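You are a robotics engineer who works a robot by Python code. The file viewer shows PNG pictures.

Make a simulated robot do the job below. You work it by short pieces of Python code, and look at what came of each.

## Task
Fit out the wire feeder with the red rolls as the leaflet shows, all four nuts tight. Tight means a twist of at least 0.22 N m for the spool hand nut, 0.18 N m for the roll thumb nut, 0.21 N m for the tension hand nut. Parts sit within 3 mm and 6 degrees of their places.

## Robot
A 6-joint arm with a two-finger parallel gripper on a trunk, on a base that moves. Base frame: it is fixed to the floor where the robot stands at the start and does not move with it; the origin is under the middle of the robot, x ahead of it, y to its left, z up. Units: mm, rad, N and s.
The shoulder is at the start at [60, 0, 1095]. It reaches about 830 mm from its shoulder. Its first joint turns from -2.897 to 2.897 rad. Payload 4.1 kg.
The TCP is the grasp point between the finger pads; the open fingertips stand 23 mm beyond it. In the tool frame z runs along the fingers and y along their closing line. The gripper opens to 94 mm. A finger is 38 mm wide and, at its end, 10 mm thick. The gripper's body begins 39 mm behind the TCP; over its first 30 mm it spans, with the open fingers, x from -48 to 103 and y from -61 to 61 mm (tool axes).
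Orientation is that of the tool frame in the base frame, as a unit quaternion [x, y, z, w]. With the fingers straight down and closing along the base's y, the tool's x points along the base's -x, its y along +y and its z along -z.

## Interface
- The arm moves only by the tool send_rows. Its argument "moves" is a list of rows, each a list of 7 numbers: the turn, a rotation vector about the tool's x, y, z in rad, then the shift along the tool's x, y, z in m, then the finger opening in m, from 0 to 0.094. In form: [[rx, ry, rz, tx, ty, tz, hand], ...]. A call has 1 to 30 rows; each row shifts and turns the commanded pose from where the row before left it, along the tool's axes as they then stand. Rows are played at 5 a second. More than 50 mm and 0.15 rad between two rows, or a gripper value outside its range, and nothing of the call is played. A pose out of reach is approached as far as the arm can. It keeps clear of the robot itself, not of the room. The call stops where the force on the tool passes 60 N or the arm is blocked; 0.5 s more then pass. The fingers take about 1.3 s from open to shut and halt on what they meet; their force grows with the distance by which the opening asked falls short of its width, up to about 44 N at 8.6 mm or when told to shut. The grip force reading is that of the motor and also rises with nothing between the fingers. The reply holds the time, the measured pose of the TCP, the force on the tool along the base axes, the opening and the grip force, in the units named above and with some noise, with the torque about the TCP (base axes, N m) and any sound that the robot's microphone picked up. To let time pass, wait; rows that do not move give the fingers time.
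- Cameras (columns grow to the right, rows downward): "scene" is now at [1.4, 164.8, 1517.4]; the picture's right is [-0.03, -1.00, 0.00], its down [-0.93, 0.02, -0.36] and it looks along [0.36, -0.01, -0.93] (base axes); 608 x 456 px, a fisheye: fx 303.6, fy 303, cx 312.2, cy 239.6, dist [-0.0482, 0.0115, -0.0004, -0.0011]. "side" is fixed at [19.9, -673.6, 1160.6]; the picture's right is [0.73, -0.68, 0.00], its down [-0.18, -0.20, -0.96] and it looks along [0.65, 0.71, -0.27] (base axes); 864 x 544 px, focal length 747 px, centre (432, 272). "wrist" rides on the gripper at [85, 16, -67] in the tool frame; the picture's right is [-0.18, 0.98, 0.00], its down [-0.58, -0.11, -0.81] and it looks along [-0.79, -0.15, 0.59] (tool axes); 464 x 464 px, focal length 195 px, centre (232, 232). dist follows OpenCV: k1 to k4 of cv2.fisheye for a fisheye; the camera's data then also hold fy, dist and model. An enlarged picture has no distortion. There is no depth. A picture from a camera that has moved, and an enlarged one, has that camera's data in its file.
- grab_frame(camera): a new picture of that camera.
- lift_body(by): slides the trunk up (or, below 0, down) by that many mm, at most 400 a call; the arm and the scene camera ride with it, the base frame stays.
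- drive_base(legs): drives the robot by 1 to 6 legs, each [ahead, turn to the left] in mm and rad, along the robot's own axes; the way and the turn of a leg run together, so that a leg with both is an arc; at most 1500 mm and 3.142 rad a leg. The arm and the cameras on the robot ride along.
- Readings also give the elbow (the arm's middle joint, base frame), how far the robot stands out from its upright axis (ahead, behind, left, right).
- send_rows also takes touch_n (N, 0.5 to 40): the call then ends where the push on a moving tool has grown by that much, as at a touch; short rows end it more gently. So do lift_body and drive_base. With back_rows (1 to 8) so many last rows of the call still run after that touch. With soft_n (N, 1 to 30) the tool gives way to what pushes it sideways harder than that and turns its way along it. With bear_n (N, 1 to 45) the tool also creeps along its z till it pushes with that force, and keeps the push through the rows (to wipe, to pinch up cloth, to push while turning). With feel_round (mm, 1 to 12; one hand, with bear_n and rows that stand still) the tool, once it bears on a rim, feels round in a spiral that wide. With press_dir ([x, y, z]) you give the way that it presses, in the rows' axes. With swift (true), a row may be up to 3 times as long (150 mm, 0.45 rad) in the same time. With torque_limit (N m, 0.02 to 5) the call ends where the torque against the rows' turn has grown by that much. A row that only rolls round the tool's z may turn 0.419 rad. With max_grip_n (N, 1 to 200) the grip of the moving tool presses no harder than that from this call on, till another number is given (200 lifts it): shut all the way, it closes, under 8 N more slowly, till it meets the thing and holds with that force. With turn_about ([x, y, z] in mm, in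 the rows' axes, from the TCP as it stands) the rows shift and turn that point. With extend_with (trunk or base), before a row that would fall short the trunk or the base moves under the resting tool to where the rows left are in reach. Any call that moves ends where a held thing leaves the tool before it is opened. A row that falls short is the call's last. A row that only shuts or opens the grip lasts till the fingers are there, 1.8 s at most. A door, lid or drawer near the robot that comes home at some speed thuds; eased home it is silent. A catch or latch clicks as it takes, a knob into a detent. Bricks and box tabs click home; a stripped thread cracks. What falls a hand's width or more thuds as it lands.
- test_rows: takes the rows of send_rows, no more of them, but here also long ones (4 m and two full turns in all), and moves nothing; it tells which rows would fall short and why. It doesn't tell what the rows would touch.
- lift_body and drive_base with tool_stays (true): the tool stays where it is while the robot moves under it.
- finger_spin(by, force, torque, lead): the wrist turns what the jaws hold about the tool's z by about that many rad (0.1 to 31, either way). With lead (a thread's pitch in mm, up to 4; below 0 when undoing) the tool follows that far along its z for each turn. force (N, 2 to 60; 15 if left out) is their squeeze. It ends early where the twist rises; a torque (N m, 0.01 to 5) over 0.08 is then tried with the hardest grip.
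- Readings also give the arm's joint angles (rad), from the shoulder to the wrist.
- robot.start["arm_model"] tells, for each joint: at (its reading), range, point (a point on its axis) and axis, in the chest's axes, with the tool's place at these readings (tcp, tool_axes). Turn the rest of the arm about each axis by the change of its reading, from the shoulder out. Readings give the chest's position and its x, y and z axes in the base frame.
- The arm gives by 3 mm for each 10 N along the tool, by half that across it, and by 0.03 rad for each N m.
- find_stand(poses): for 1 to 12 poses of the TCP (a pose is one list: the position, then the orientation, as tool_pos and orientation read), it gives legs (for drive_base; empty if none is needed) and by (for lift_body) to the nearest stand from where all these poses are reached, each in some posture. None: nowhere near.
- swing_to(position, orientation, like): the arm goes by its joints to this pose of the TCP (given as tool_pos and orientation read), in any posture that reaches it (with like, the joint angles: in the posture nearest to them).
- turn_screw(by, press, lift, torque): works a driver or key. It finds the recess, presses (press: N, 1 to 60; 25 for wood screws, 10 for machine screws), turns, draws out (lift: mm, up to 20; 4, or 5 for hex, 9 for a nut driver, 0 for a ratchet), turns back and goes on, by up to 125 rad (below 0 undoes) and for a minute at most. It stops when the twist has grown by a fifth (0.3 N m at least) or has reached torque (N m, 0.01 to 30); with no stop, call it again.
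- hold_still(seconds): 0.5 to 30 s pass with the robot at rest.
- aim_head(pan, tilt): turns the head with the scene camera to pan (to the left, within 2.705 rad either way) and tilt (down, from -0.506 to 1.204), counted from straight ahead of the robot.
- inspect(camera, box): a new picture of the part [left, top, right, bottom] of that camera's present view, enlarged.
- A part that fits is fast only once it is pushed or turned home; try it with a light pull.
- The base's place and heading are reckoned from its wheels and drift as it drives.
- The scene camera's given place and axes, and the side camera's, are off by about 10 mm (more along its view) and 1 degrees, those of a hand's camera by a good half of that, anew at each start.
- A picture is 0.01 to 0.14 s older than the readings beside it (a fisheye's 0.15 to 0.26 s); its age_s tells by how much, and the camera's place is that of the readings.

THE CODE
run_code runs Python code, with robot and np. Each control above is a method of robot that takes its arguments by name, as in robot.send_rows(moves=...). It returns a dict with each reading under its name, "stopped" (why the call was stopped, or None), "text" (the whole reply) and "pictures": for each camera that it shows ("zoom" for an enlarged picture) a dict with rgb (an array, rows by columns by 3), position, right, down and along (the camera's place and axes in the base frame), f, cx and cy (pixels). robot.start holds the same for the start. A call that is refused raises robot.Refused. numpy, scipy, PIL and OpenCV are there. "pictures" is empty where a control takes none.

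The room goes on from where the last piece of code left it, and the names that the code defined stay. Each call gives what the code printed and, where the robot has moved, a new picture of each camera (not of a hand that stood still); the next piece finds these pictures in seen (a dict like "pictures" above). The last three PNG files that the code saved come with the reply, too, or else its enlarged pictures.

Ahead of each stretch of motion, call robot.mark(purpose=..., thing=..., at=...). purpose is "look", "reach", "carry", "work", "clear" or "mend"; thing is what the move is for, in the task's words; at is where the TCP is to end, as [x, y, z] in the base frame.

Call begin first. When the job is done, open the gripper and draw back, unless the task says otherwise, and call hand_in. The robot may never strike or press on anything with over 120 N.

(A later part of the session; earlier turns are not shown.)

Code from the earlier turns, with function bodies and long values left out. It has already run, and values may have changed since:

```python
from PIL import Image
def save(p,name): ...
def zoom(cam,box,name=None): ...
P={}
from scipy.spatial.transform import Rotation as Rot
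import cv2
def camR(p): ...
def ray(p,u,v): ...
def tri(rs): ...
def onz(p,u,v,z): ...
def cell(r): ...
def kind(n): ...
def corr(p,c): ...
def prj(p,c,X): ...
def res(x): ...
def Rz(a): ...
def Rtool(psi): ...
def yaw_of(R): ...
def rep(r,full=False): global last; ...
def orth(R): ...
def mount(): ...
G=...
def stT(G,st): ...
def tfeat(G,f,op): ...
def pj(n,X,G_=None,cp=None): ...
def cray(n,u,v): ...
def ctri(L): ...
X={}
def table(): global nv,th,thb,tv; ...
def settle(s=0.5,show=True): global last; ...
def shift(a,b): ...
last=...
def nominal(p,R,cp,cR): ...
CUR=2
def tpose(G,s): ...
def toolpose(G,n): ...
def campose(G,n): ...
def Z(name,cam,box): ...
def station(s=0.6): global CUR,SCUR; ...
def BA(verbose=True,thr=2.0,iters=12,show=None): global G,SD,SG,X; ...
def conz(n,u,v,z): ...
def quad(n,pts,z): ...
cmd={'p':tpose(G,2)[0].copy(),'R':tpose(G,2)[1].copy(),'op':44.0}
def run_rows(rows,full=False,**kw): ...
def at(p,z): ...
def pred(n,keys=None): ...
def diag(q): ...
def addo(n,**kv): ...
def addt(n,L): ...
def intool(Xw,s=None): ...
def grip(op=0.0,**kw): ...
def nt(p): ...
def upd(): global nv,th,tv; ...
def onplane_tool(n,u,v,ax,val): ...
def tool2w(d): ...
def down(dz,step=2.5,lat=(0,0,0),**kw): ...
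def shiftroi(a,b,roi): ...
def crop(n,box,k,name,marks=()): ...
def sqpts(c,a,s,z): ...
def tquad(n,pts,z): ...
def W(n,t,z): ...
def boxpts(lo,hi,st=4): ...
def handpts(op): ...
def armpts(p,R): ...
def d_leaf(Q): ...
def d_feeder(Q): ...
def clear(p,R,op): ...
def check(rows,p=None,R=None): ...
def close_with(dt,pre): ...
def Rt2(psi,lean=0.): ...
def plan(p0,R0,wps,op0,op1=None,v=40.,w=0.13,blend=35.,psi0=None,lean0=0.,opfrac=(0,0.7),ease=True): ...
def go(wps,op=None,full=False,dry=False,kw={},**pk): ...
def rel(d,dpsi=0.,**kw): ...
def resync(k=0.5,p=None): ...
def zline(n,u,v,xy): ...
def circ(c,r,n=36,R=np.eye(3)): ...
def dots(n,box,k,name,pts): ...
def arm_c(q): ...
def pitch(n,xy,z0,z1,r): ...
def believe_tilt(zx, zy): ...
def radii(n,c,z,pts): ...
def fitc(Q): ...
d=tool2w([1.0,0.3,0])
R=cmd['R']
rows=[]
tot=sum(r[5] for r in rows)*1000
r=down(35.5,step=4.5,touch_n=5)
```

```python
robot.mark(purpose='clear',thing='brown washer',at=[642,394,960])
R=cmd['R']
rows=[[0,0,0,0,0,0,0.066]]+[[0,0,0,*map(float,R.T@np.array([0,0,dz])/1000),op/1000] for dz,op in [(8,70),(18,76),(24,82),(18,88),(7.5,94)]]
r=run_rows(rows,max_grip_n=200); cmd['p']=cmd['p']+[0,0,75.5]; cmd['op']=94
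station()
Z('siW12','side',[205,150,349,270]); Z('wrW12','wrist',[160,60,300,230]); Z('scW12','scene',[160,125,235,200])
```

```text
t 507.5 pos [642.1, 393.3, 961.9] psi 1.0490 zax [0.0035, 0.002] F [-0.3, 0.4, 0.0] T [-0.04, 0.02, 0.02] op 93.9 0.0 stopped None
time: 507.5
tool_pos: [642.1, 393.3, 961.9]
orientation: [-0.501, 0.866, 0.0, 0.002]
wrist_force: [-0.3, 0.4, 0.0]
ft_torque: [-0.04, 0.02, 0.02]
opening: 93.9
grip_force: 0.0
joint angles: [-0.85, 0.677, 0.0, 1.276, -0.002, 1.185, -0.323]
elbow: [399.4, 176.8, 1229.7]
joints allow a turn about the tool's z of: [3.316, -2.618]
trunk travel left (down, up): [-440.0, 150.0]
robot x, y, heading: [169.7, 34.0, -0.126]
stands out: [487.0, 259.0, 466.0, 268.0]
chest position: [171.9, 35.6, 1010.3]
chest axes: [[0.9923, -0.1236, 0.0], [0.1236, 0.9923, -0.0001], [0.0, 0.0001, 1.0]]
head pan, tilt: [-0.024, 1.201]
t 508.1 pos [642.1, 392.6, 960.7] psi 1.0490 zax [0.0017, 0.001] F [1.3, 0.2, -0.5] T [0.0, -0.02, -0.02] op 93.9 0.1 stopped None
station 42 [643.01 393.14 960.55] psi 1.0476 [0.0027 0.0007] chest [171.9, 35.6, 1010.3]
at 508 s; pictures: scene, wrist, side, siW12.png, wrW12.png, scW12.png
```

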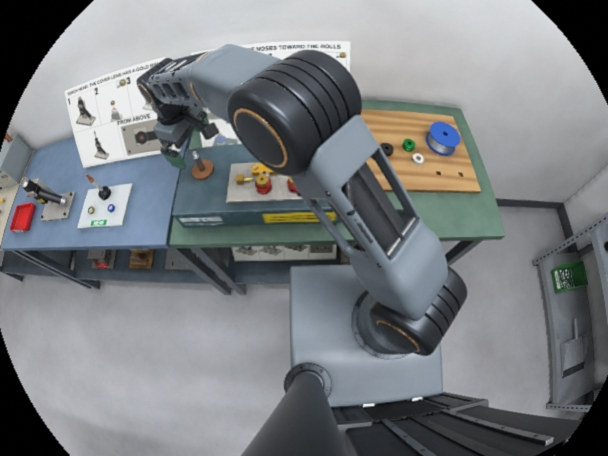

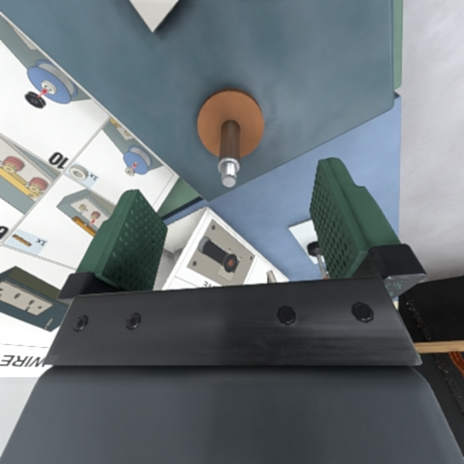

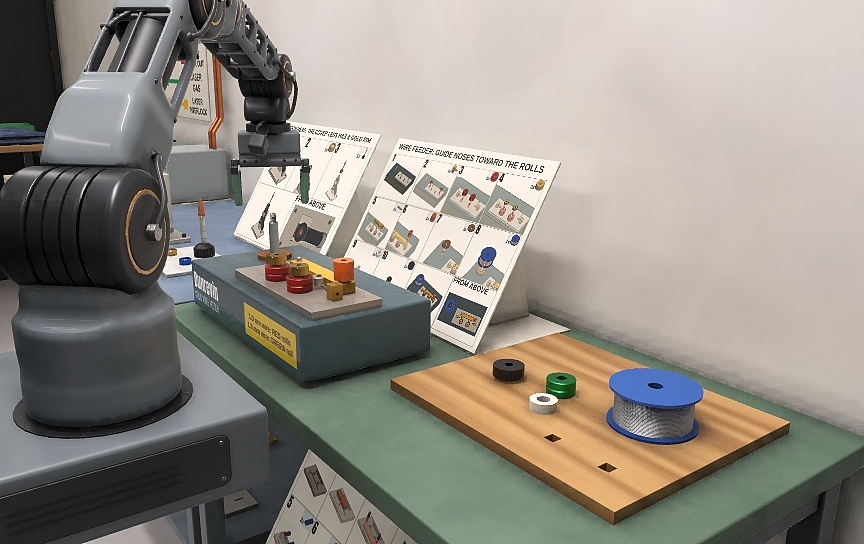

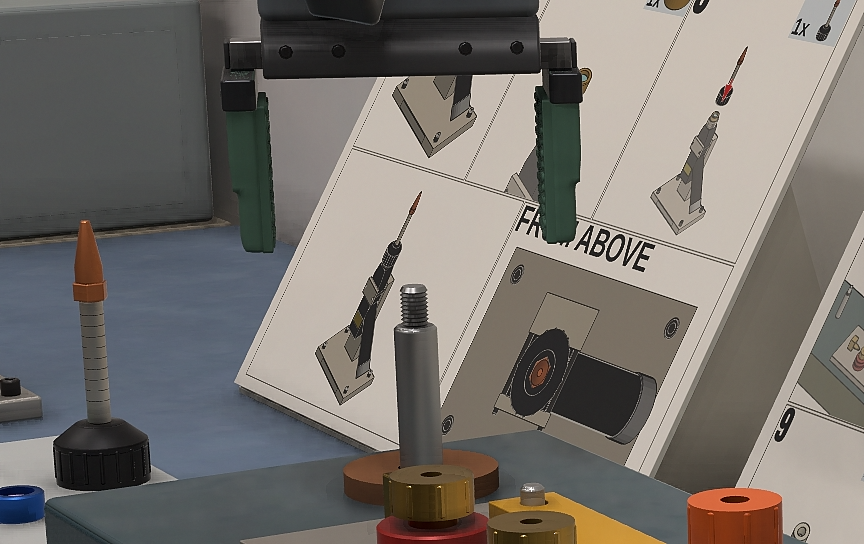

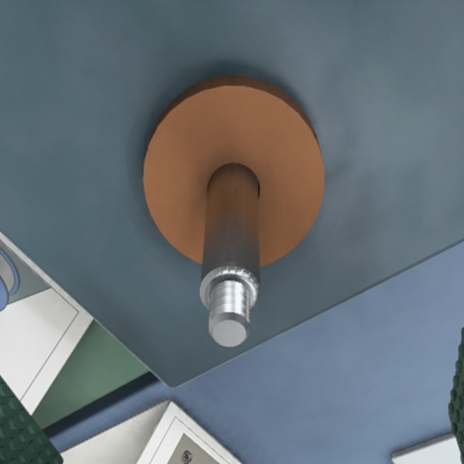

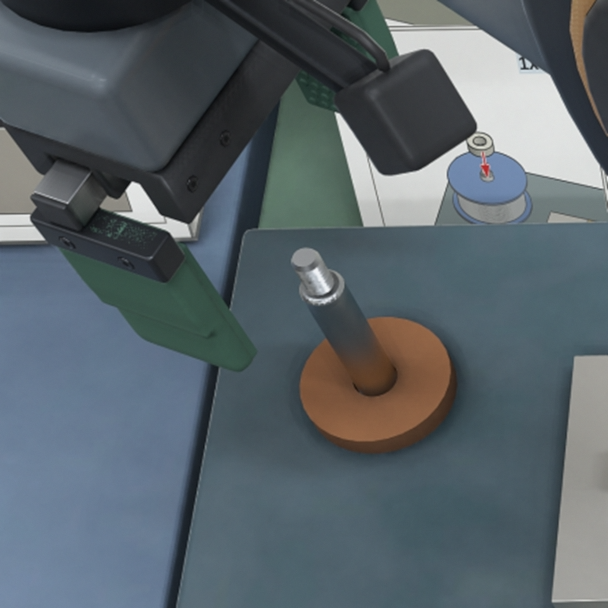

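```python
print({k:np.round(v,2) for k,v in G.items() if k[0] not in 'TS'})
psi=0.5; xt=Rtool(psi)[:,0]
pa=at(X['spool'],858)-43*xt; print(pa, nt(pa))
wps=[(W(640,150,960),0.8),(at(pa,925)+[-8,45,0],0.53),(pa,psi)]
rows=go(wps,op=94,dry=True); print(len(rows))
```

```text
{'scene': array([7.23, 2.02, 3.52, 0.01, 0.  , 0.  ]), 'side': array([-6.79,  4.27,  4.69,  0.01, -0.  , -0.01]), 'wrist': array([ 3.03, -2.73,  6.94, -0.  , -0.01,  0.  ]), 'st0': array([-3.76, -1.  , -0.01]), 'rs': array([ 26.29,  21.6 ,  39.36, -48.35]), 'fs': array([ 10.03,  15.24, -32.85]), 'pc': array([18.8 ,  0.87, 22.95]), 'led': array([  6.54, -48.62, -75.26]), 'st2': array([2.83, 0.34, 0.  ])}
[ 747.8614 -260.4303  858.    ] [ 773.7  -168.86  858.  ]
20 {'body': (108.8, 11), 'box': (101.8, 12), 'cam': (165.6, 8), 'fing': (81.2, 10), 'flange': (138.4, 12), 'joint': (155.1, 13), 'link': (129.6, 13)}
every row is in reach
20
at 508 s; pictures: scene, wrist, side
```

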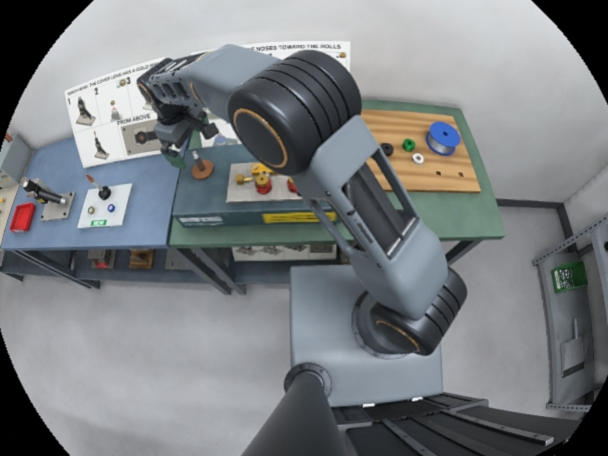

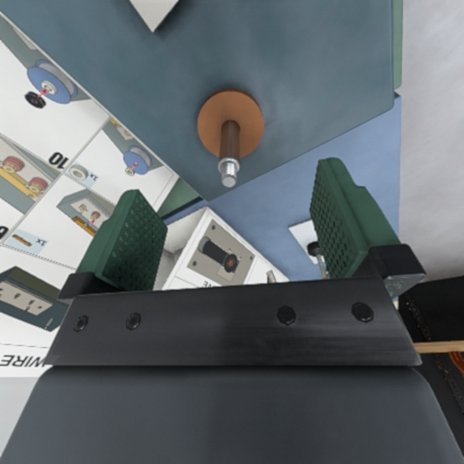

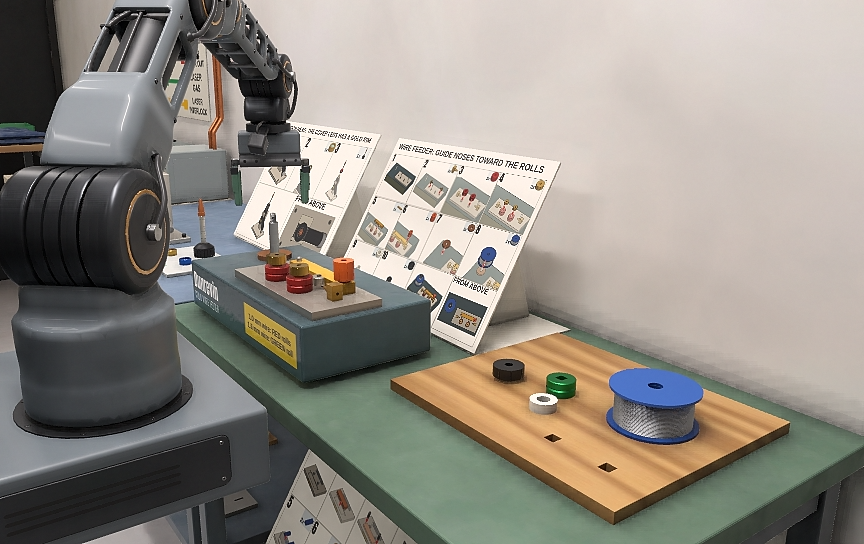

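```python
robot.mark(purpose='reach',thing='blue spool',at=[738,-264,797])
go(wps,op=94)
station()
Z('siS1','side',[580,270,740,450]); Z('wrS1','wrist',[100,20,360,280]); Z('scS1','scene',[400,90,490,180])
for n in ['siS1','wrS1','scS1']: pred(n,['spool','green','white','black','bd_BR','bd_FR'])
print(intool(X['spool']))
```

```text
t 512.6 pos [743.1, -262.7, 858.5] psi 0.5011 zax [0.0034, 0.0029] F [-0.8, -0.6, 0.1] T [-0.03, 0.02, -0.01] op 93.9 0.1 stopped None
t 513.2 pos [743.0, -262.5, 858.4] psi 0.5011 zax [0.0034, 0.0029] F [0.1, -0.5, -0.1] T [0.0, 0.04, -0.01] op 93.9 0.0 stopped None
station 43 [ 744.15 -262.7   859.23] psi 0.5009 [0.0038 0.0017] chest [171.9, 35.5, 1010.3]
siS1 spool (418.6,350.2); green (134.6,326.2); white (80.1,390.0); bd_BR (826.5,460.2); ('rs', 1, -2) (559.0,117.6); ('rs', 1, -1) (506.4,112.3); ('rs', 1, 1) (381.4,99.8); ('rs', 1, 2) (331.1,94.8); ('pc', 1, -1) (562.6,299.3); ('pc', 1, 1) (294.7,266.5); ('pc', -1, -1) (560.5,262.6); ('pc', -1, 1) (303.1,232.2)
wrS1 spool (200.3,163.2)
scS1 spool (257.9,340.4); green (59.8,409.4); white (98.8,481.8); bd_BR (317.0,235.5); ('rs', 1, -2) (362.1,166.7); ('rs', 1, -1) (340.2,181.2); ('rs', 1, 1) (286.0,217.3); ('rs', 1, 2) (263.2,232.4); ('fs', 1, 1) (198.2,257.0); ('fs', -1, 1) (171.0,234.7); ('pc', 1, -1) (297.1,256.2); ('pc', 1, 1) (185.7,331.6); ('pc', -1, -1) (249.8,218.6); ('pc', -1, 1) (138.6,291.9)
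[42.2726  0.4639 40.2417]
at 513 s; pictures: scene, wrist, side, siS1.png, wrS1.png, scS1.png
```

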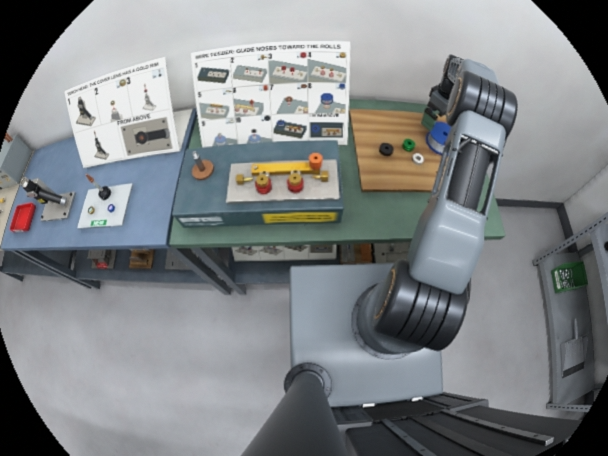

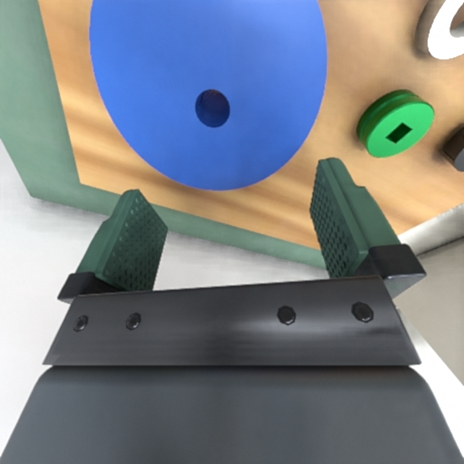

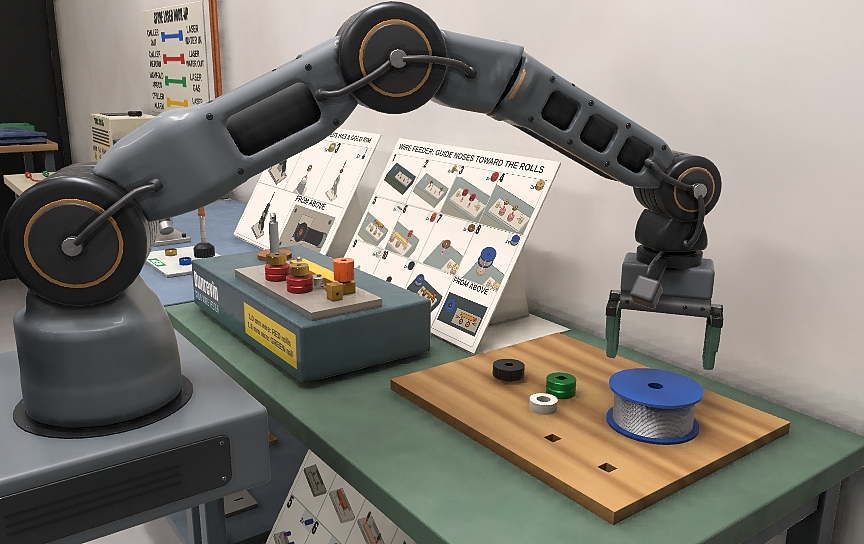

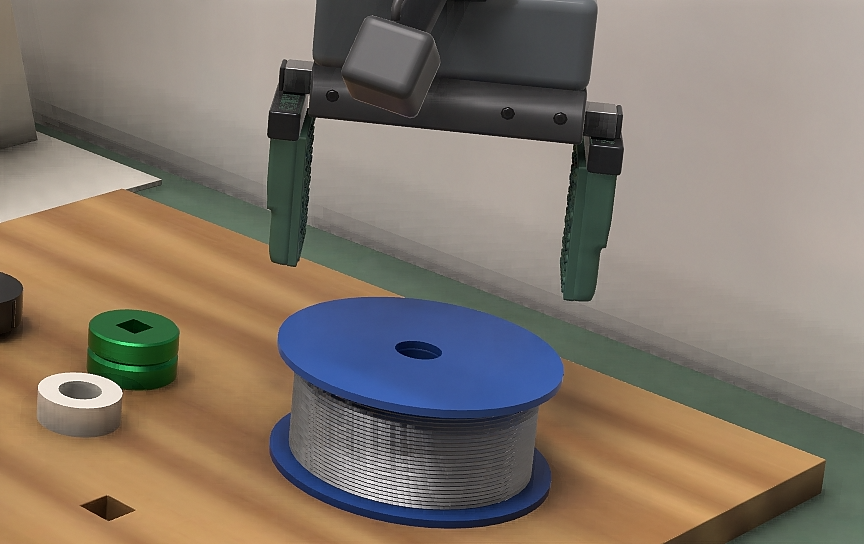

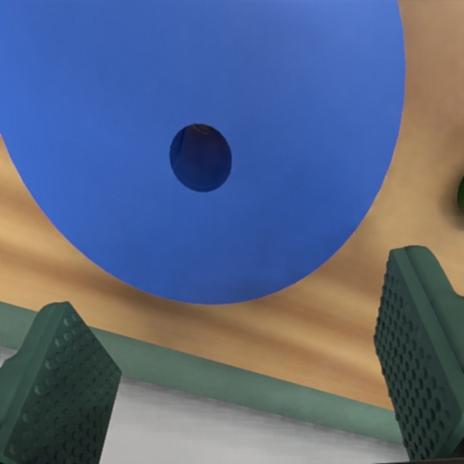

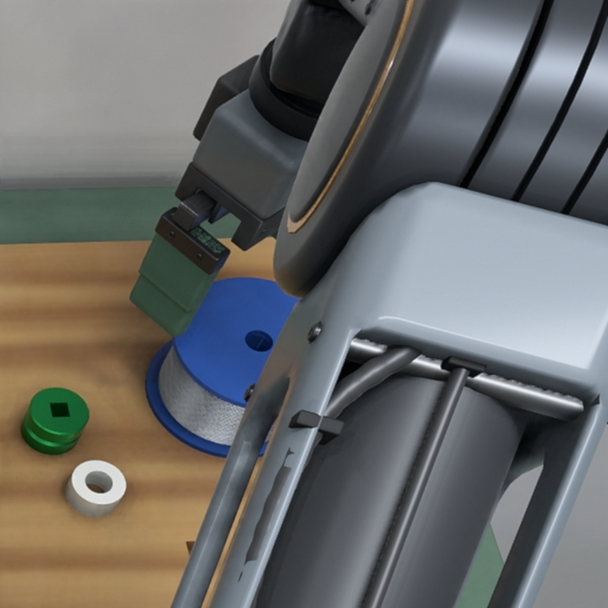

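```python
Z('wrS1f','wrist',[70,0,340,270]); Z('wrS1g','wrist',[340,0,464,200])
def edge_pts(n,maskf,c,angs,r0,r1):
    im=np.asarray(P[n]['rgb']).astype(np.float32); s=maskf(im); out=[]
    from scipy.ndimage import map_coordinates
    for a in angs:
        rr=np.arange(r0,r1,0.25); u=c[0]+rr*np.cos(a); v=c[1]+rr*np.sin(a)
        ok=(u>1)&(v>1)&(u<im.shape[1]-2)&(v<im.shape[0]-2); rr=rr[ok];u=u[ok];v=v[ok]
        if len(rr)<30: continue
        val=map_coordinates(s,[v-.5,u-.5],order=1); g=-(val[8:]-val[:-8]); i=np.argmax(g)
        if g[i]<20 or i<4 or i>len(g)-5: continue
        w=np.clip(g[max(0,i-8):i+9]-g[i]*0.4,0,None); ii=(w*np.arange(max(0,i-8),max(0,i-8)+len(w))).sum()/w.sum()+4
        out.append((np.interp(ii,np.arange(len(u)),u),np.interp(ii,np.arange(len(u)),v)))
    return np.array(out)
addt('siS1',[(('rs',1,-2),560,118.3),(('rs',1,-1),507.5,113),(('rs',1,2),332,95.5)])
addo('siS1',spool=(418.7,350),green=(133.7,326.3),white=(80,390),bd_BR=(825.5,460))
addo('scS1',spool=(258.5,340.5),green=(59.5,409.5),white=(98.3,482))
BA(show=['T43'],thr=3.2); upd()
print(intool(X['spool']))
u,v=pj('wrS1f',X['spool'])
E=edge_pts('wrS1f',lambda im:im[...,2]-im[...,0],(u,v),np.linspace(-1.2,np.pi+1.2,60),90,300)
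zt=intool(X['spool'])[2]
Q=[onplane_tool('wrS1f',*e,2,zt) for e in E]; c,r=fitc(Q); print(len(E),c,r,np.round(np.linalg.norm(np.array(Q)[:,:2]-c[:2],axis=1)-r,2))
E=edge_pts('wrS1',lambda im:-im[...,2],(201,158),np.linspace(0,2*np.pi,30),20,50)
Q=[onplane_tool('wrS1',*e,2,zt) for e in E]; c2,r2=fitc(Q); print(len(E),c2,r2)
pred('wrS1g',['green','white','black'])
```

```text
it 4 rms 0.5574335281390793 371
T43 [0.0753, -0.2666, -0.1882, 0.0, -0.0, 0.0] +- [0.606, 0.4339, 0.3045, 0.0012, 0.0012, 0.0012]
cam in tool [ 80.52  18.25 -60.69]
th -0.1202 tool [ 747.35 -261.46  859.04] psi 0.5031 zax [0.0038 0.0017] cmd [ 747.86 -260.43  858.  ] 0.5000
[42.2556  0.8075 40.0054]
50 [43.0672  0.8772 40.0054] 50.11217308635826 [ 0.05 -0.02 -0.    0.05 -0.03  0.02  0.04 -0.01  0.03  0.03 -0.01 -0.01  0.03 -0.01 -0.01  0.01  0.03 -0.11 -0.07 -0.01  0.04 -0.   -0.05 -0.07
 -0.01 -0.02 -0.03  0.02  0.06  0.07  0.01  0.04  0.09 -0.05 -0.   -0.01 -0.06  0.12 -0.   -0.01  0.05 -0.02 -0.04  0.08 -0.03 -0.03 -0.    0.
 -0.07 -0.06]
30 [42.9619  0.8419 40.0054] 8.197224010422548
wrS1g green (310.7,310.9)
at 513 s; pictures: wrS1f.png, wrS1g.png
```

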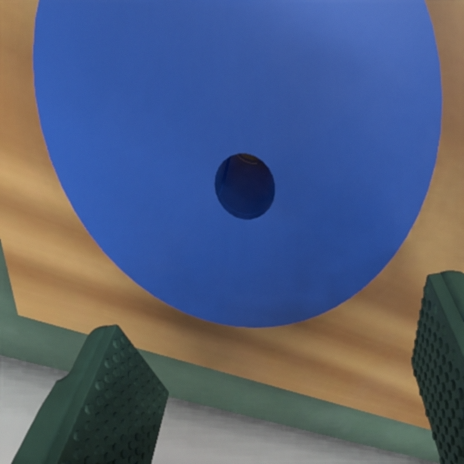

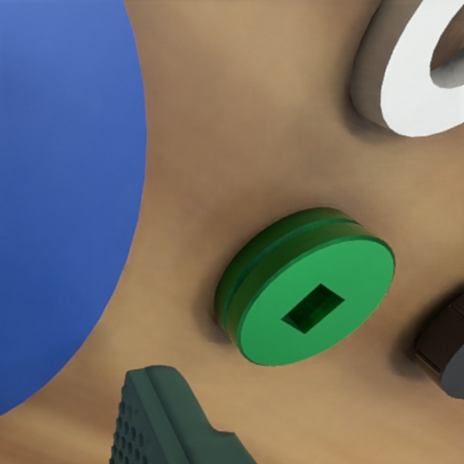

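```python
o=tpose(G,CUR); Xw=o[0]+o[1]@np.array([43.0,0.86,40.0]); addo('wrS1',spool=tuple(pj('wrS1',Xw)))
addo('wrS1g',green=diag([(320.5,283.5),(345.5,299),(304,333.5),(280.5,318.5)]))
BA(show=['T43'],thr=3.2); upd(); print(X['spool'],intool(X['spool']))
p,R=tpose(G,CUR)
tgt=at(X['spool'],797.6)-41.5*Rtool(0.503)[:,0]; d=tgt-p; print('d',d)
believe_tilt(0.003,0.0013)
go([(cmd['p']+at(d,-22),0.5),(cmd['p']+at(d,d[2]+6),0.5)],v=14,blend=10)
r=down(6,step=1.5,touch_n=3)
station()
Z('siS2','side',[590,320,734,460]); Z('wrS2','wrist',[40,100,420,400])
```

```text
it 4 rms 0.5565105432200268 373
T43 [0.4904, -0.0388, -0.3575, 0.0001, -0.0001, 0.0002] +- [0.3874, 0.3519, 0.2264, 0.001, 0.0012, 0.0011]
cam in tool [ 80.52  18.25 -60.69]
th -0.1203 tool [ 747.95 -261.14  858.87] psi 0.5034 zax [0.0039 0.0018] cmd [ 747.86 -260.43  858.  ] 0.5000
[ 710.0255 -281.0685  818.8799] [43.0042  0.8507 39.8092]
d [ -1.565    0.075  -61.2716]
t 514.8 pos [742.2, -262.5, 802.6] psi 0.5011 zax [0.0034, 0.0029] F [-0.4, 0.8, 0.0] T [0.0, 0.02, 0.02] op 93.9 0.1 stopped None
t 515.8 pos [740.9, -261.7, 797.3] psi 0.5011 zax [0.0034, 0.0029] F [-0.2, -0.8, -0.1] T [0.02, -0.04, 0.0] op 93.9 0.1 stopped None
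time: 515.8
tool_pos: [740.9, -261.7, 797.3]
orientation: [-0.248, 0.969, 0.001, 0.002]
wrist_force: [-0.2, -0.8, -0.1]
ft_torque: [0.02, -0.04, 0.0]
opening: 93.9
grip_force: 0.1
joint angles: [0.391, 1.049, 0.0, 1.119, 0.003, 0.972, -1.019]
elbow: [482.3, -112.8, 1134.5]
joints allow a turn about the tool's z of: [4.014, -1.92]
trunk travel left (down, up): [-440.0, 150.0]
robot x, y, heading: [169.7, 34.0, -0.126]
stands out: [656.0, 259.0, 276.0, 285.0]
chest position: [171.9, 35.4, 1010.3]
chest axes: [[0.9923, -0.1236, -0.0001], [0.1236, 0.9923, 0.0], [0.0001, 0.0, 1.0]]
head pan, tilt: [-0.024, 1.201]
t 516.4 pos [740.8, -261.6, 797.4] psi 0.5011 zax [0.0034, 0.0029] F [0.0, -0.1, 0.5] T [0.0, 0.02, 0.05] op 93.9 0.0 stopped None
station 44 [ 741.98 -262.09  797.66] psi 0.5008 [0.0033 0.0021] chest [171.9, 35.4, 1010.3]
at 516 s; pictures: scene, wrist, side, siS2.png, wrS2.png
```

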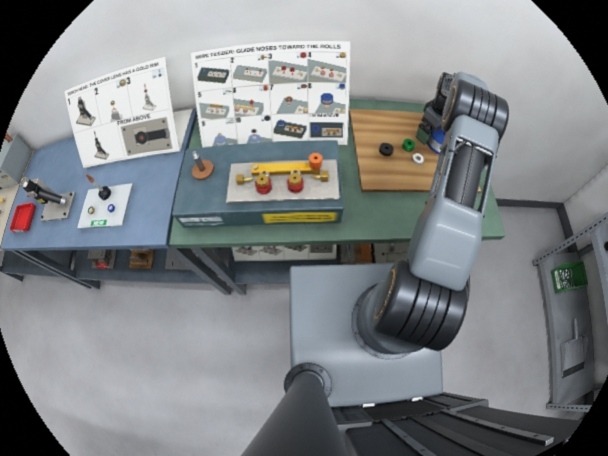

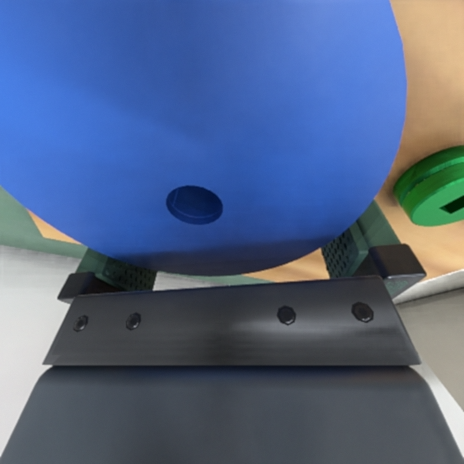

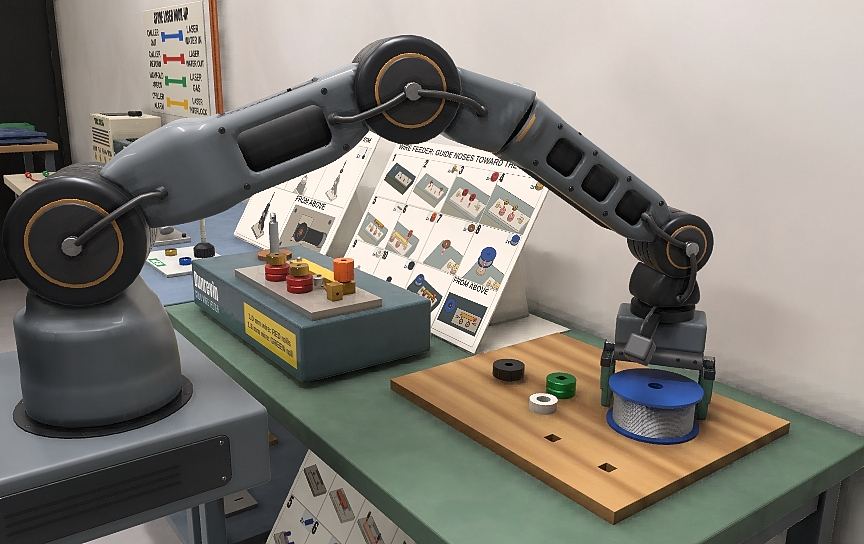

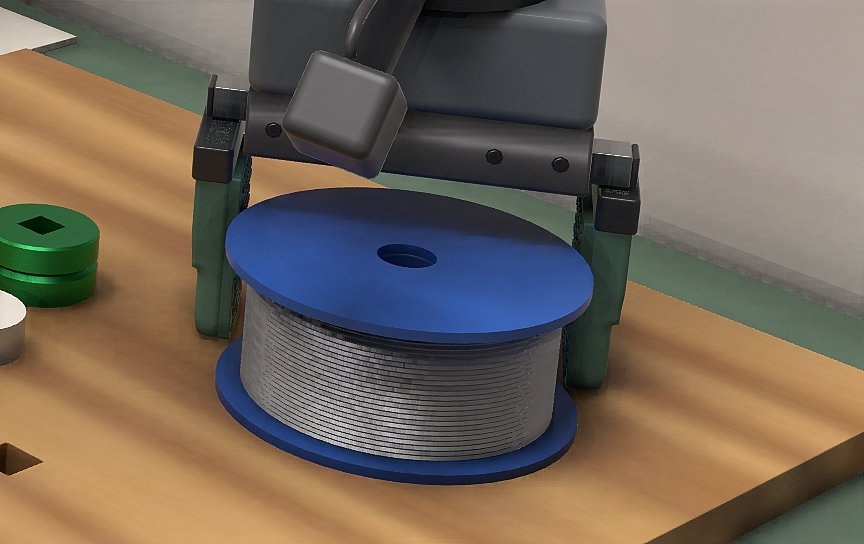

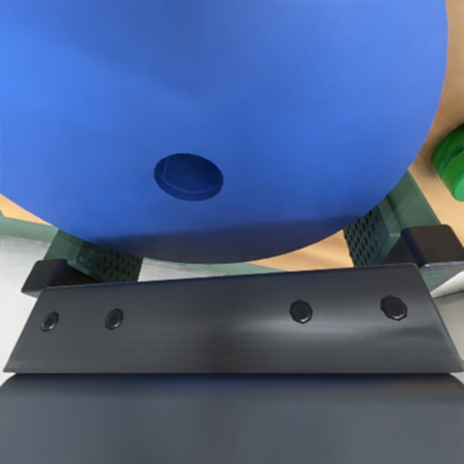

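```python
from scipy.optimize import least_squares
from scipy.ndimage import map_coordinates
def tpj(n,Qt):
    p,R=toolpose(G,n); return np.array(pj(n,np.asarray(Qt)@R.T+p))
def blue(im): return 255*(im[...,2]-np.maximum(im[...,0],im[...,1]))/(im.sum(-1)+30)
def spoolfit(n,x0,R0=50.,free_tilt=True,save=None,bore=True):
    im=np.asarray(P[n]['rgb']).astype(np.float32); s=blue(im); h,w=s.shape; x=np.array(x0,float)
    def Rm(x): return Rot.from_rotvec([x[3],x[4],0]).as_matrix()
    for it,rad in enumerate([14,6,4]):
        C=circ(x[:3],R0,120,Rm(x)); Ci=circ(x[:3],R0-0.5,120,Rm(x)); uv=tpj(n,C); ui=tpj(n,Ci); E=[]
        for a,b in zip(uv,ui):
            if not(rad+3<a[0]<w-rad-3 and rad+3<a[1]<h-rad-3): continue
            E.append(a)
        E=np.array(E); Eo=[]
        for k,a in enumerate(uv):
            if not(rad+3<a[0]<w-rad-3 and rad+3<a[1]<h-rad-3): continue
            t=uv[(k+1)%120]-uv[k-1]; nn=np.array([t[1],-t[0]])/np.linalg.norm(t)
            if nn@(a-ui[k])<0: nn=-nn
            rr=np.arange(-rad,rad,0.25); val=map_coordinates(s,[a[1]+rr*nn[1]-.5,a[0]+rr*nn[0]-.5],order=1)
            hi=val[:5].mean(); lo=val[-5:].mean()
            if hi-lo<25: continue
            i=np.argmax(val<(hi+lo)/2); 
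            # use luminance-free mid crossing
            r_=rr[i-1]+0.25*(val[i-1]-(hi+lo)/2)/max(val[i-1]-val[i],1e-6); Eo.append(a+r_*nn)
        Eo=np.array(Eo)
        p,R=toolpose(G,n); rays=[cray(n,*e) for e in Eo]; o=R.T@(rays[0][0]-p); D=np.array([R.T@r[1] for r in rays])
        def res(x):
            nz=Rm(x)[:,2]; t=((x[:3]-o)@nz)/(D@nz); Q=o+D*t[:,None]; 
            e=(np.linalg.norm(Q-x[:3],axis=1)-R0)*np.abs(D@nz)/np.linalg.norm(D,axis=1)*60/np.abs(t*np.linalg.norm(D,axis=1))
            return np.r_[e/0.08,(x[3:]-np.array(x0[3:]))/(0.1 if free_tilt else 0.0005)]
        f=least_squares(res,x,loss='soft_l1'); x=f.x
    print(n,'spool top centre',x[:3].round(2),'tilt(rx,ry)',x[3:].round(4),'n',len(Eo),'rms',np.sqrt((f.fun[:-2]**2).mean()).round(2),'bore px',tpj(n,x[None,:3]).round(1))
    if save:
        a=(255*(im/255.)**0.7).astype(np.uint8); a=cv2.resize(a,None,fx=2,fy=2,interpolation=cv2.INTER_CUBIC)
        for u,v in np.vstack([tpj(n,circ(x[:3],R0,120,Rm(x))),tpj(n,circ(x[:3],8.2,24,Rm(x)))]):
            if 0<u<w and 0<v<h: cv2.circle(a,(int(round(u*2-.5)),int(round(v*2-.5))),1,(255,255,0),-1)
        Image.fromarray(a).save(save)
    return x
Z('wrS2f','wrist',[0,0,464,464])
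print(intool(X['spool']))
Rt=tpose(G,CUR)[1]; print('expected tilt',Rt.T@np.array([0,0,-1.]))
x=spoolfit('wrS2f',[41.5,0,-21.5,0,0],save='fit.png'); x=spoolfit('wrS2f',[41.5,0,-21.5,0,0],free_tilt=False)
pred('siS2',['spool','green'])
```

```text
[ 40.7339  -1.012  -21.3755]
expected tilt [ 0.0039 -0.0003  1.    ]
wrS2f spool top centre [ 39.71   0.73 -21.  ] tilt(rx,ry) [0.0235 0.0288] n 74 rms 1.55 bore px [[201.9 210.7]]
wrS2f spool top centre [ 41.56  -0.62 -21.25] tilt(rx,ry) [0.0003 0.0141] n 72 rms 2.01 bore px [[195.4 207.7]]
siS2 spool (407.0,255.9); green (41.8,225.1); ('rs', 1, -2) (559.1,166.1); ('rs', 1, -1) (493.0,158.1); ('rs', 1, 1) (335.5,139.0); ('rs', 1, 2) (272.2,131.3); ('pc', 1, -1) (564.2,389.6); ('pc', 1, 1) (226.9,341.4); ('pc', -1, -1) (562.7,335.4); ('pc', -1, 1) (238.3,290.8)
at 516 s; pictures: wrS2f.png, fit.png
```

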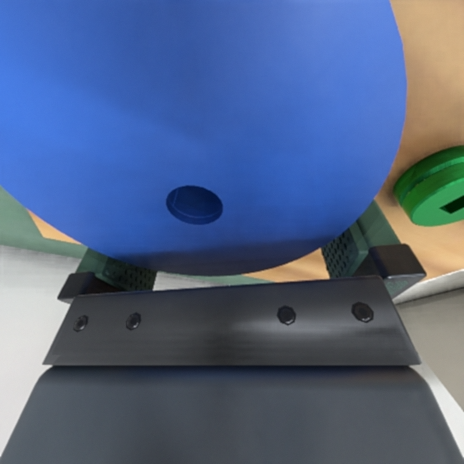

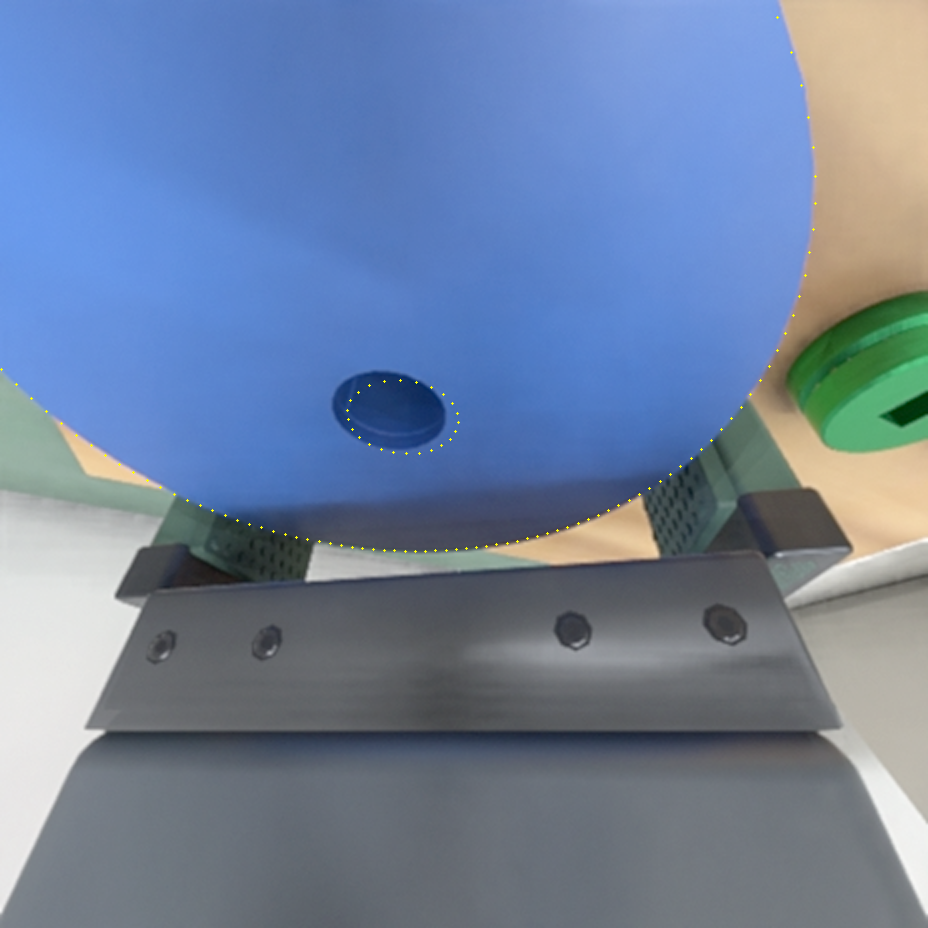

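```python
def ring_edges(n,s,c,Rm,R0,N,rad,sign,thr):
    h,w=s.shape; uv=tpj(n,circ(c,R0,N,Rm)); ui=tpj(n,circ(c,R0-0.3,N,Rm)); Eo=[]
    for k,a in enumerate(uv):
        if not(rad+3<a[0]<w-rad-3 and rad+3<a[1]<h-rad-3): continue
        t=uv[(k+1)%N]-uv[k-1]; nn=np.array([t[1],-t[0]])/np.linalg.norm(t)
        if nn@(a-ui[k])<0: nn=-nn
        rr=np.arange(-rad,rad,0.25); val=sign*map_coordinates(s,[a[1]+rr*nn[1]-.5,a[0]+rr*nn[0]-.5],order=1)
        hi=val[:5].mean(); lo=val[-5:].mean()
        if hi-lo<thr: continue
        i=np.argmax(val<(hi+lo)/2)
        Eo.append(a+(rr[i-1]+0.25*(val[i-1]-(hi+lo)/2)/max(val[i-1]-val[i],1e-6))*nn)
    return Eo
def spoolfit(n,x0,R0=50.,rb=8.25,st=0.1,save=None,rads=(14,6,4)):
    im=np.asarray(P[n]['rgb']).astype(np.float32); s=blue(im); h,w=s.shape; x=np.array(x0,float)
    Rm=lambda x: Rot.from_rotvec([x[3],x[4],0]).as_matrix()
    for rad in rads:
        E1=ring_edges(n,s,x[:3],Rm(x),R0,120,rad,1,25); E2=ring_edges(n,im[...,2],x[:3],Rm(x),rb,36,min(rad,9),-1,12)
        Eo=np.array(E1+E2); RR=np.array([R0]*len(E1)+[rb]*len(E2))
        p,R=toolpose(G,n); rays=[cray(n,*e) for e in Eo]; o=R.T@(rays[0][0]-p); D=np.array([R.T@r[1] for r in rays]); D/=np.linalg.norm(D,axis=1)[:,None]
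        def res(x):
            nz=Rm(x)[:,2]; t=((x[:3]-o)@nz)/(D@nz); Q=o+D*t[:,None]
            e=(np.linalg.norm(Q-x[:3],axis=1)-RR)*np.sqrt(np.abs(D@nz))*60/np.abs(t)
            return np.r_[e/0.15,(x[3:]-np.array(x0[3:]))/st]
        f=least_squares(res,x,loss='soft_l1'); x=f.x
    print(n,'spool top centre',x[:3].round(2),'tilt(rx,ry)',x[3:].round(4),'n',len(E1),len(E2),'rms',np.sqrt((f.fun[:-2]**2).mean()).round(2))
    if save:
        a=(255*(im/255.)**0.7).astype(np.uint8); a=cv2.resize(a,None,fx=2,fy=2,interpolation=cv2.INTER_CUBIC)
        for u,v in np.vstack([tpj(n,circ(x[:3],R0,120,Rm(x))),tpj(n,circ(x[:3],rb,24,Rm(x)))]):
            if 0<u<w and 0<v<h: cv2.circle(a,(int(round(u*2-.5)),int(round(v*2-.5))),1,(255,255,0),-1)
        Image.fromarray(a).save(save)
    return x
x=spoolfit('wrS2f',[41.5,-0.6,-21.3,0,0],save='fit.png'); x=spoolfit('wrS2f',[41.5,-0.6,-21.3,0,0.004],st=1e-5)
addt('siS2',[(('rs',1,-2),560.3,164.7),(('rs',1,-1),494,156.7),(('rs',1,2),273.3,130)])
addo('siS2',spool=(407,255.8),green=(41,225))
BA(show=['T44'],thr=3.2); upd(); print(intool(X['spool']))
```

```text
wrS2f spool top centre [ 41.66  -0.67 -21.28] tilt(rx,ry) [0.0006 0.016 ] n 72 36 rms 1.34
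wrS2f spool top centre [ 41.73  -0.67 -21.24] tilt(rx,ry) [0.    0.004] n 70 36 rms 1.78
it 4 rms 0.553923924180372 378
T44 [0.2125, -0.1255, 0.3532, -0.0, 0.0, 0.0] +- [0.5869, 0.4111, 0.3249, 0.0012, 0.0012, 0.0012]
cam in tool [ 80.52  18.25 -60.7 ]
th -0.1203 tool [ 745.56 -260.63  798.02] psi 0.5032 zax [0.0033 0.0021] cmd [ 746.3  -260.36  796.73] 0.5000
[ 40.909   -0.7476 -21.0134]
at 516 s; pictures: fit.png
```

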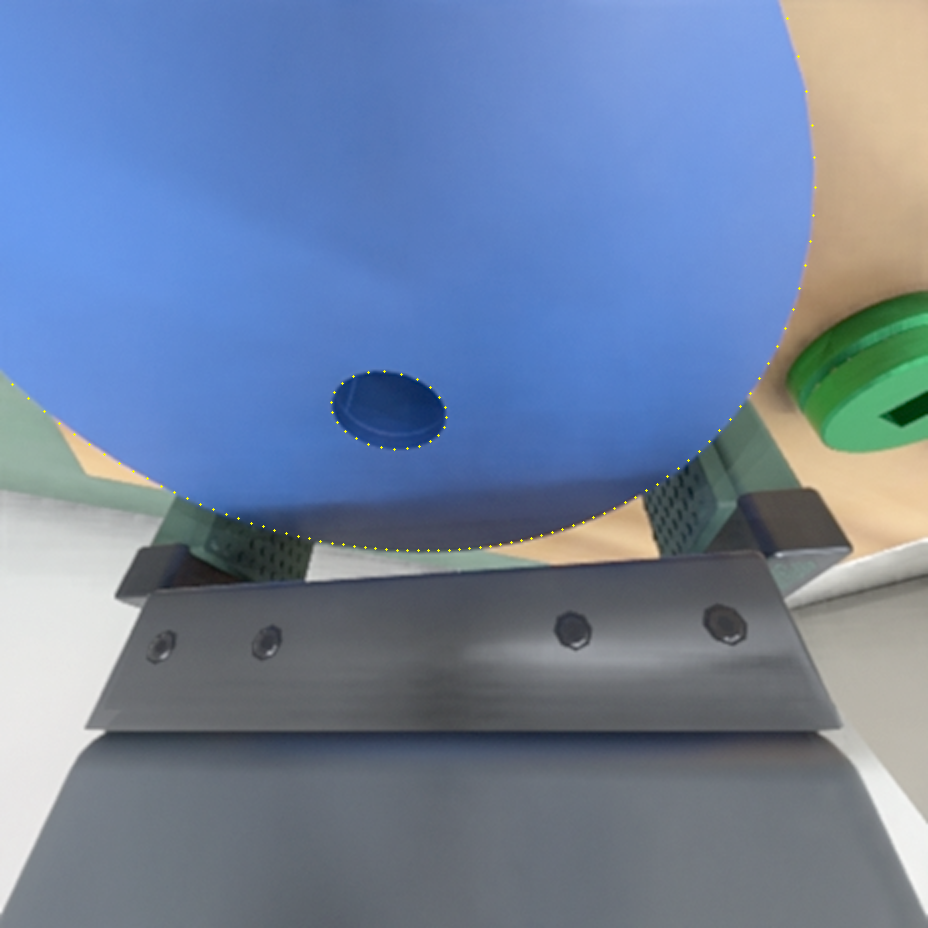

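```python
dt=np.array([7.2,-0.7,0.7]); fr=[0.25,0.25,0.2,0.15,0.15]
rows=[[0,0,0,*map(float,dt*f/1000),0.094] for f in fr]
r=run_rows(rows); cmd['p']=cmd['p']+cmd['R']@dt
station()
Z('siS3','side',[590,320,734,460]); Z('wrS3f','wrist',[0,0,464,464])
x=spoolfit('wrS3f',[35.5,0,-21.8,0,0.016],save='fit.png'); print(intool(X['spool']))
```

```text
t 517.9 pos [735.6, -264.1, 797.4] psi 0.5011 zax [0.0034, 0.0029] F [2.5, 0.0, 3.1] T [0.1, 0.07, -0.07] op 93.7 0.1 stopped None
t 518.5 pos [735.4, -264.3, 797.3] psi 0.4992 zax [0.0034, 0.0029] F [-0.5, 1.7, 2.4] T [-0.08, 0.0, -0.03] op 93.7 0.1 stopped None
station 45 [ 735.91 -265.31  796.87] psi 0.5001 [0.0023 0.0023] chest [171.8, 35.6, 1010.3]
wrS3f spool top centre [ 34.63  -0.7  -21.66] tilt(rx,ry) [0.0003 0.0149] n 74 36 rms 1.25
[ 33.9184  -1.0592 -22.1038]
at 518 s; pictures: scene, wrist, side, siS3.png, wrS3f.png, fit.png
```

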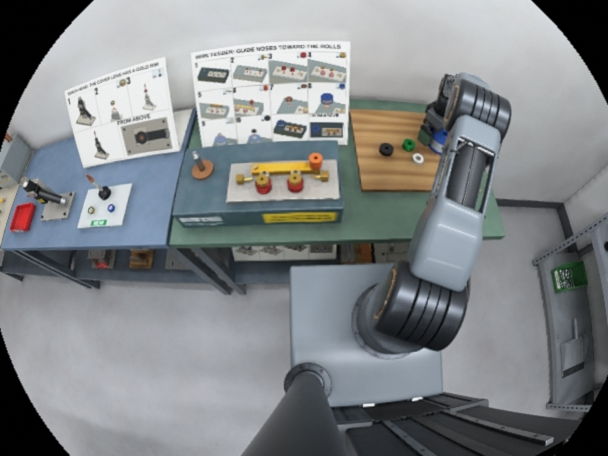

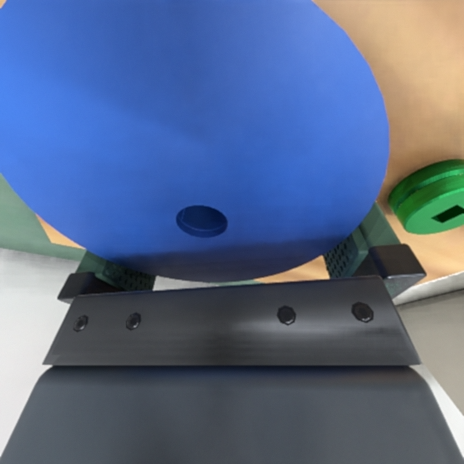

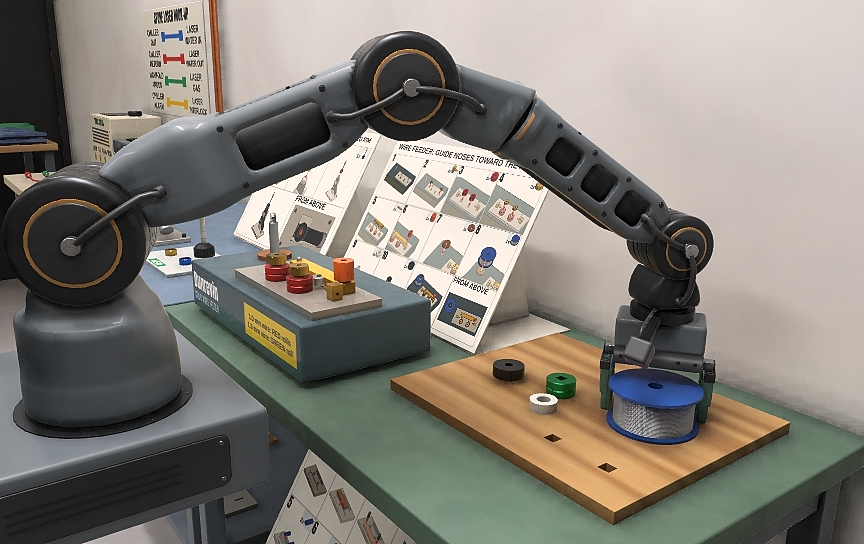

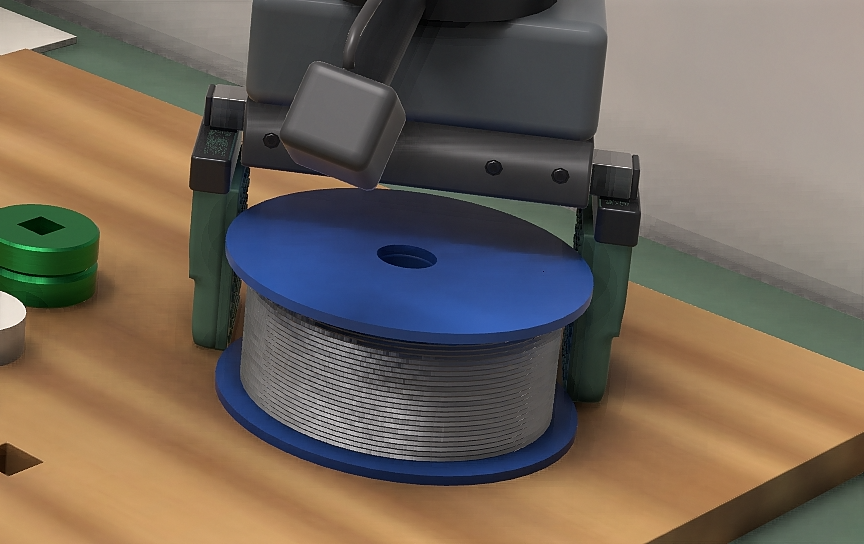

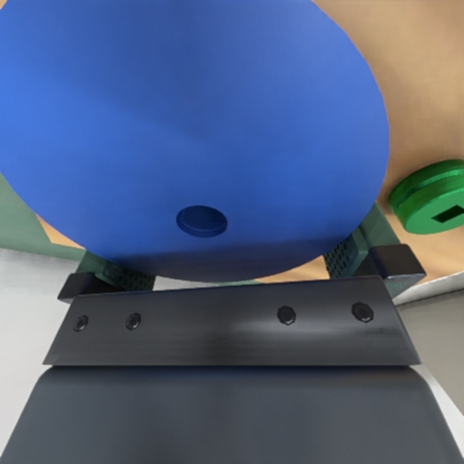

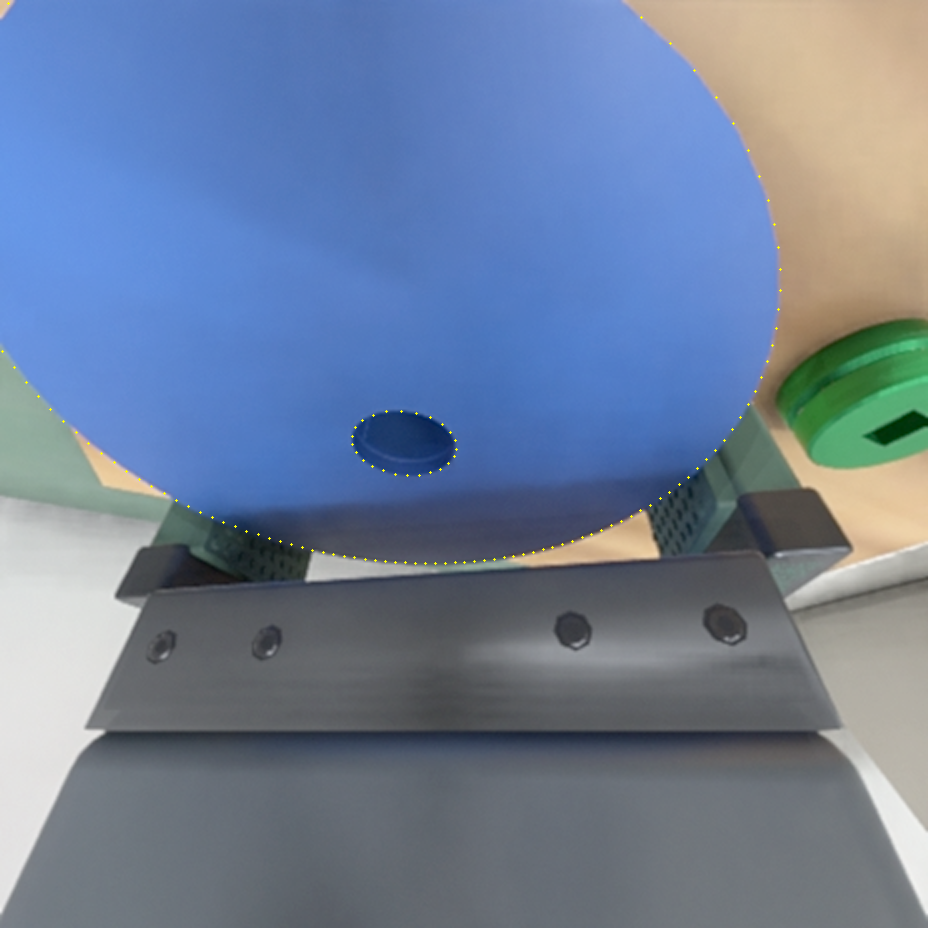

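```python
grip(0.0)
station(0.8)
Z('siS4','side',[590,320,734,460]); Z('wrS4f','wrist',[0,0,464,464])
x=spoolfit('wrS4f',[35,0,-21.8,0,0.016],save='fit.png'); print(intool(X['spool']))
```

```text
t 519.6 pos [735.4, -266.1, 796.0] psi 0.4992 zax [0.0034, 0.0029] F [0.7, 0.5, 2.6] T [0.05, 0.03, -0.01] op 91.6 43.7 stopped None
t 520.4 pos [735.4, -266.1, 796.0] psi 0.4992 zax [0.0034, 0.0029] F [0.7, -0.6, 1.9] T [-0.01, -0.01, 0.02] op 91.6 44.1 stopped None
station 46 [ 736.66 -266.38  797.02] psi 0.4998 [0.0023 0.0021] chest [171.8, 35.6, 1010.3]
wrS4f spool top centre [ 34.34   0.2  -21.68] tilt(rx,ry) [0.0002 0.0142] n 73 36 rms 1.03
[ 34.0697   0.2263 -21.9528]
at 520 s; pictures: scene, wrist, side, siS4.png, wrS4f.png, fit.png
```

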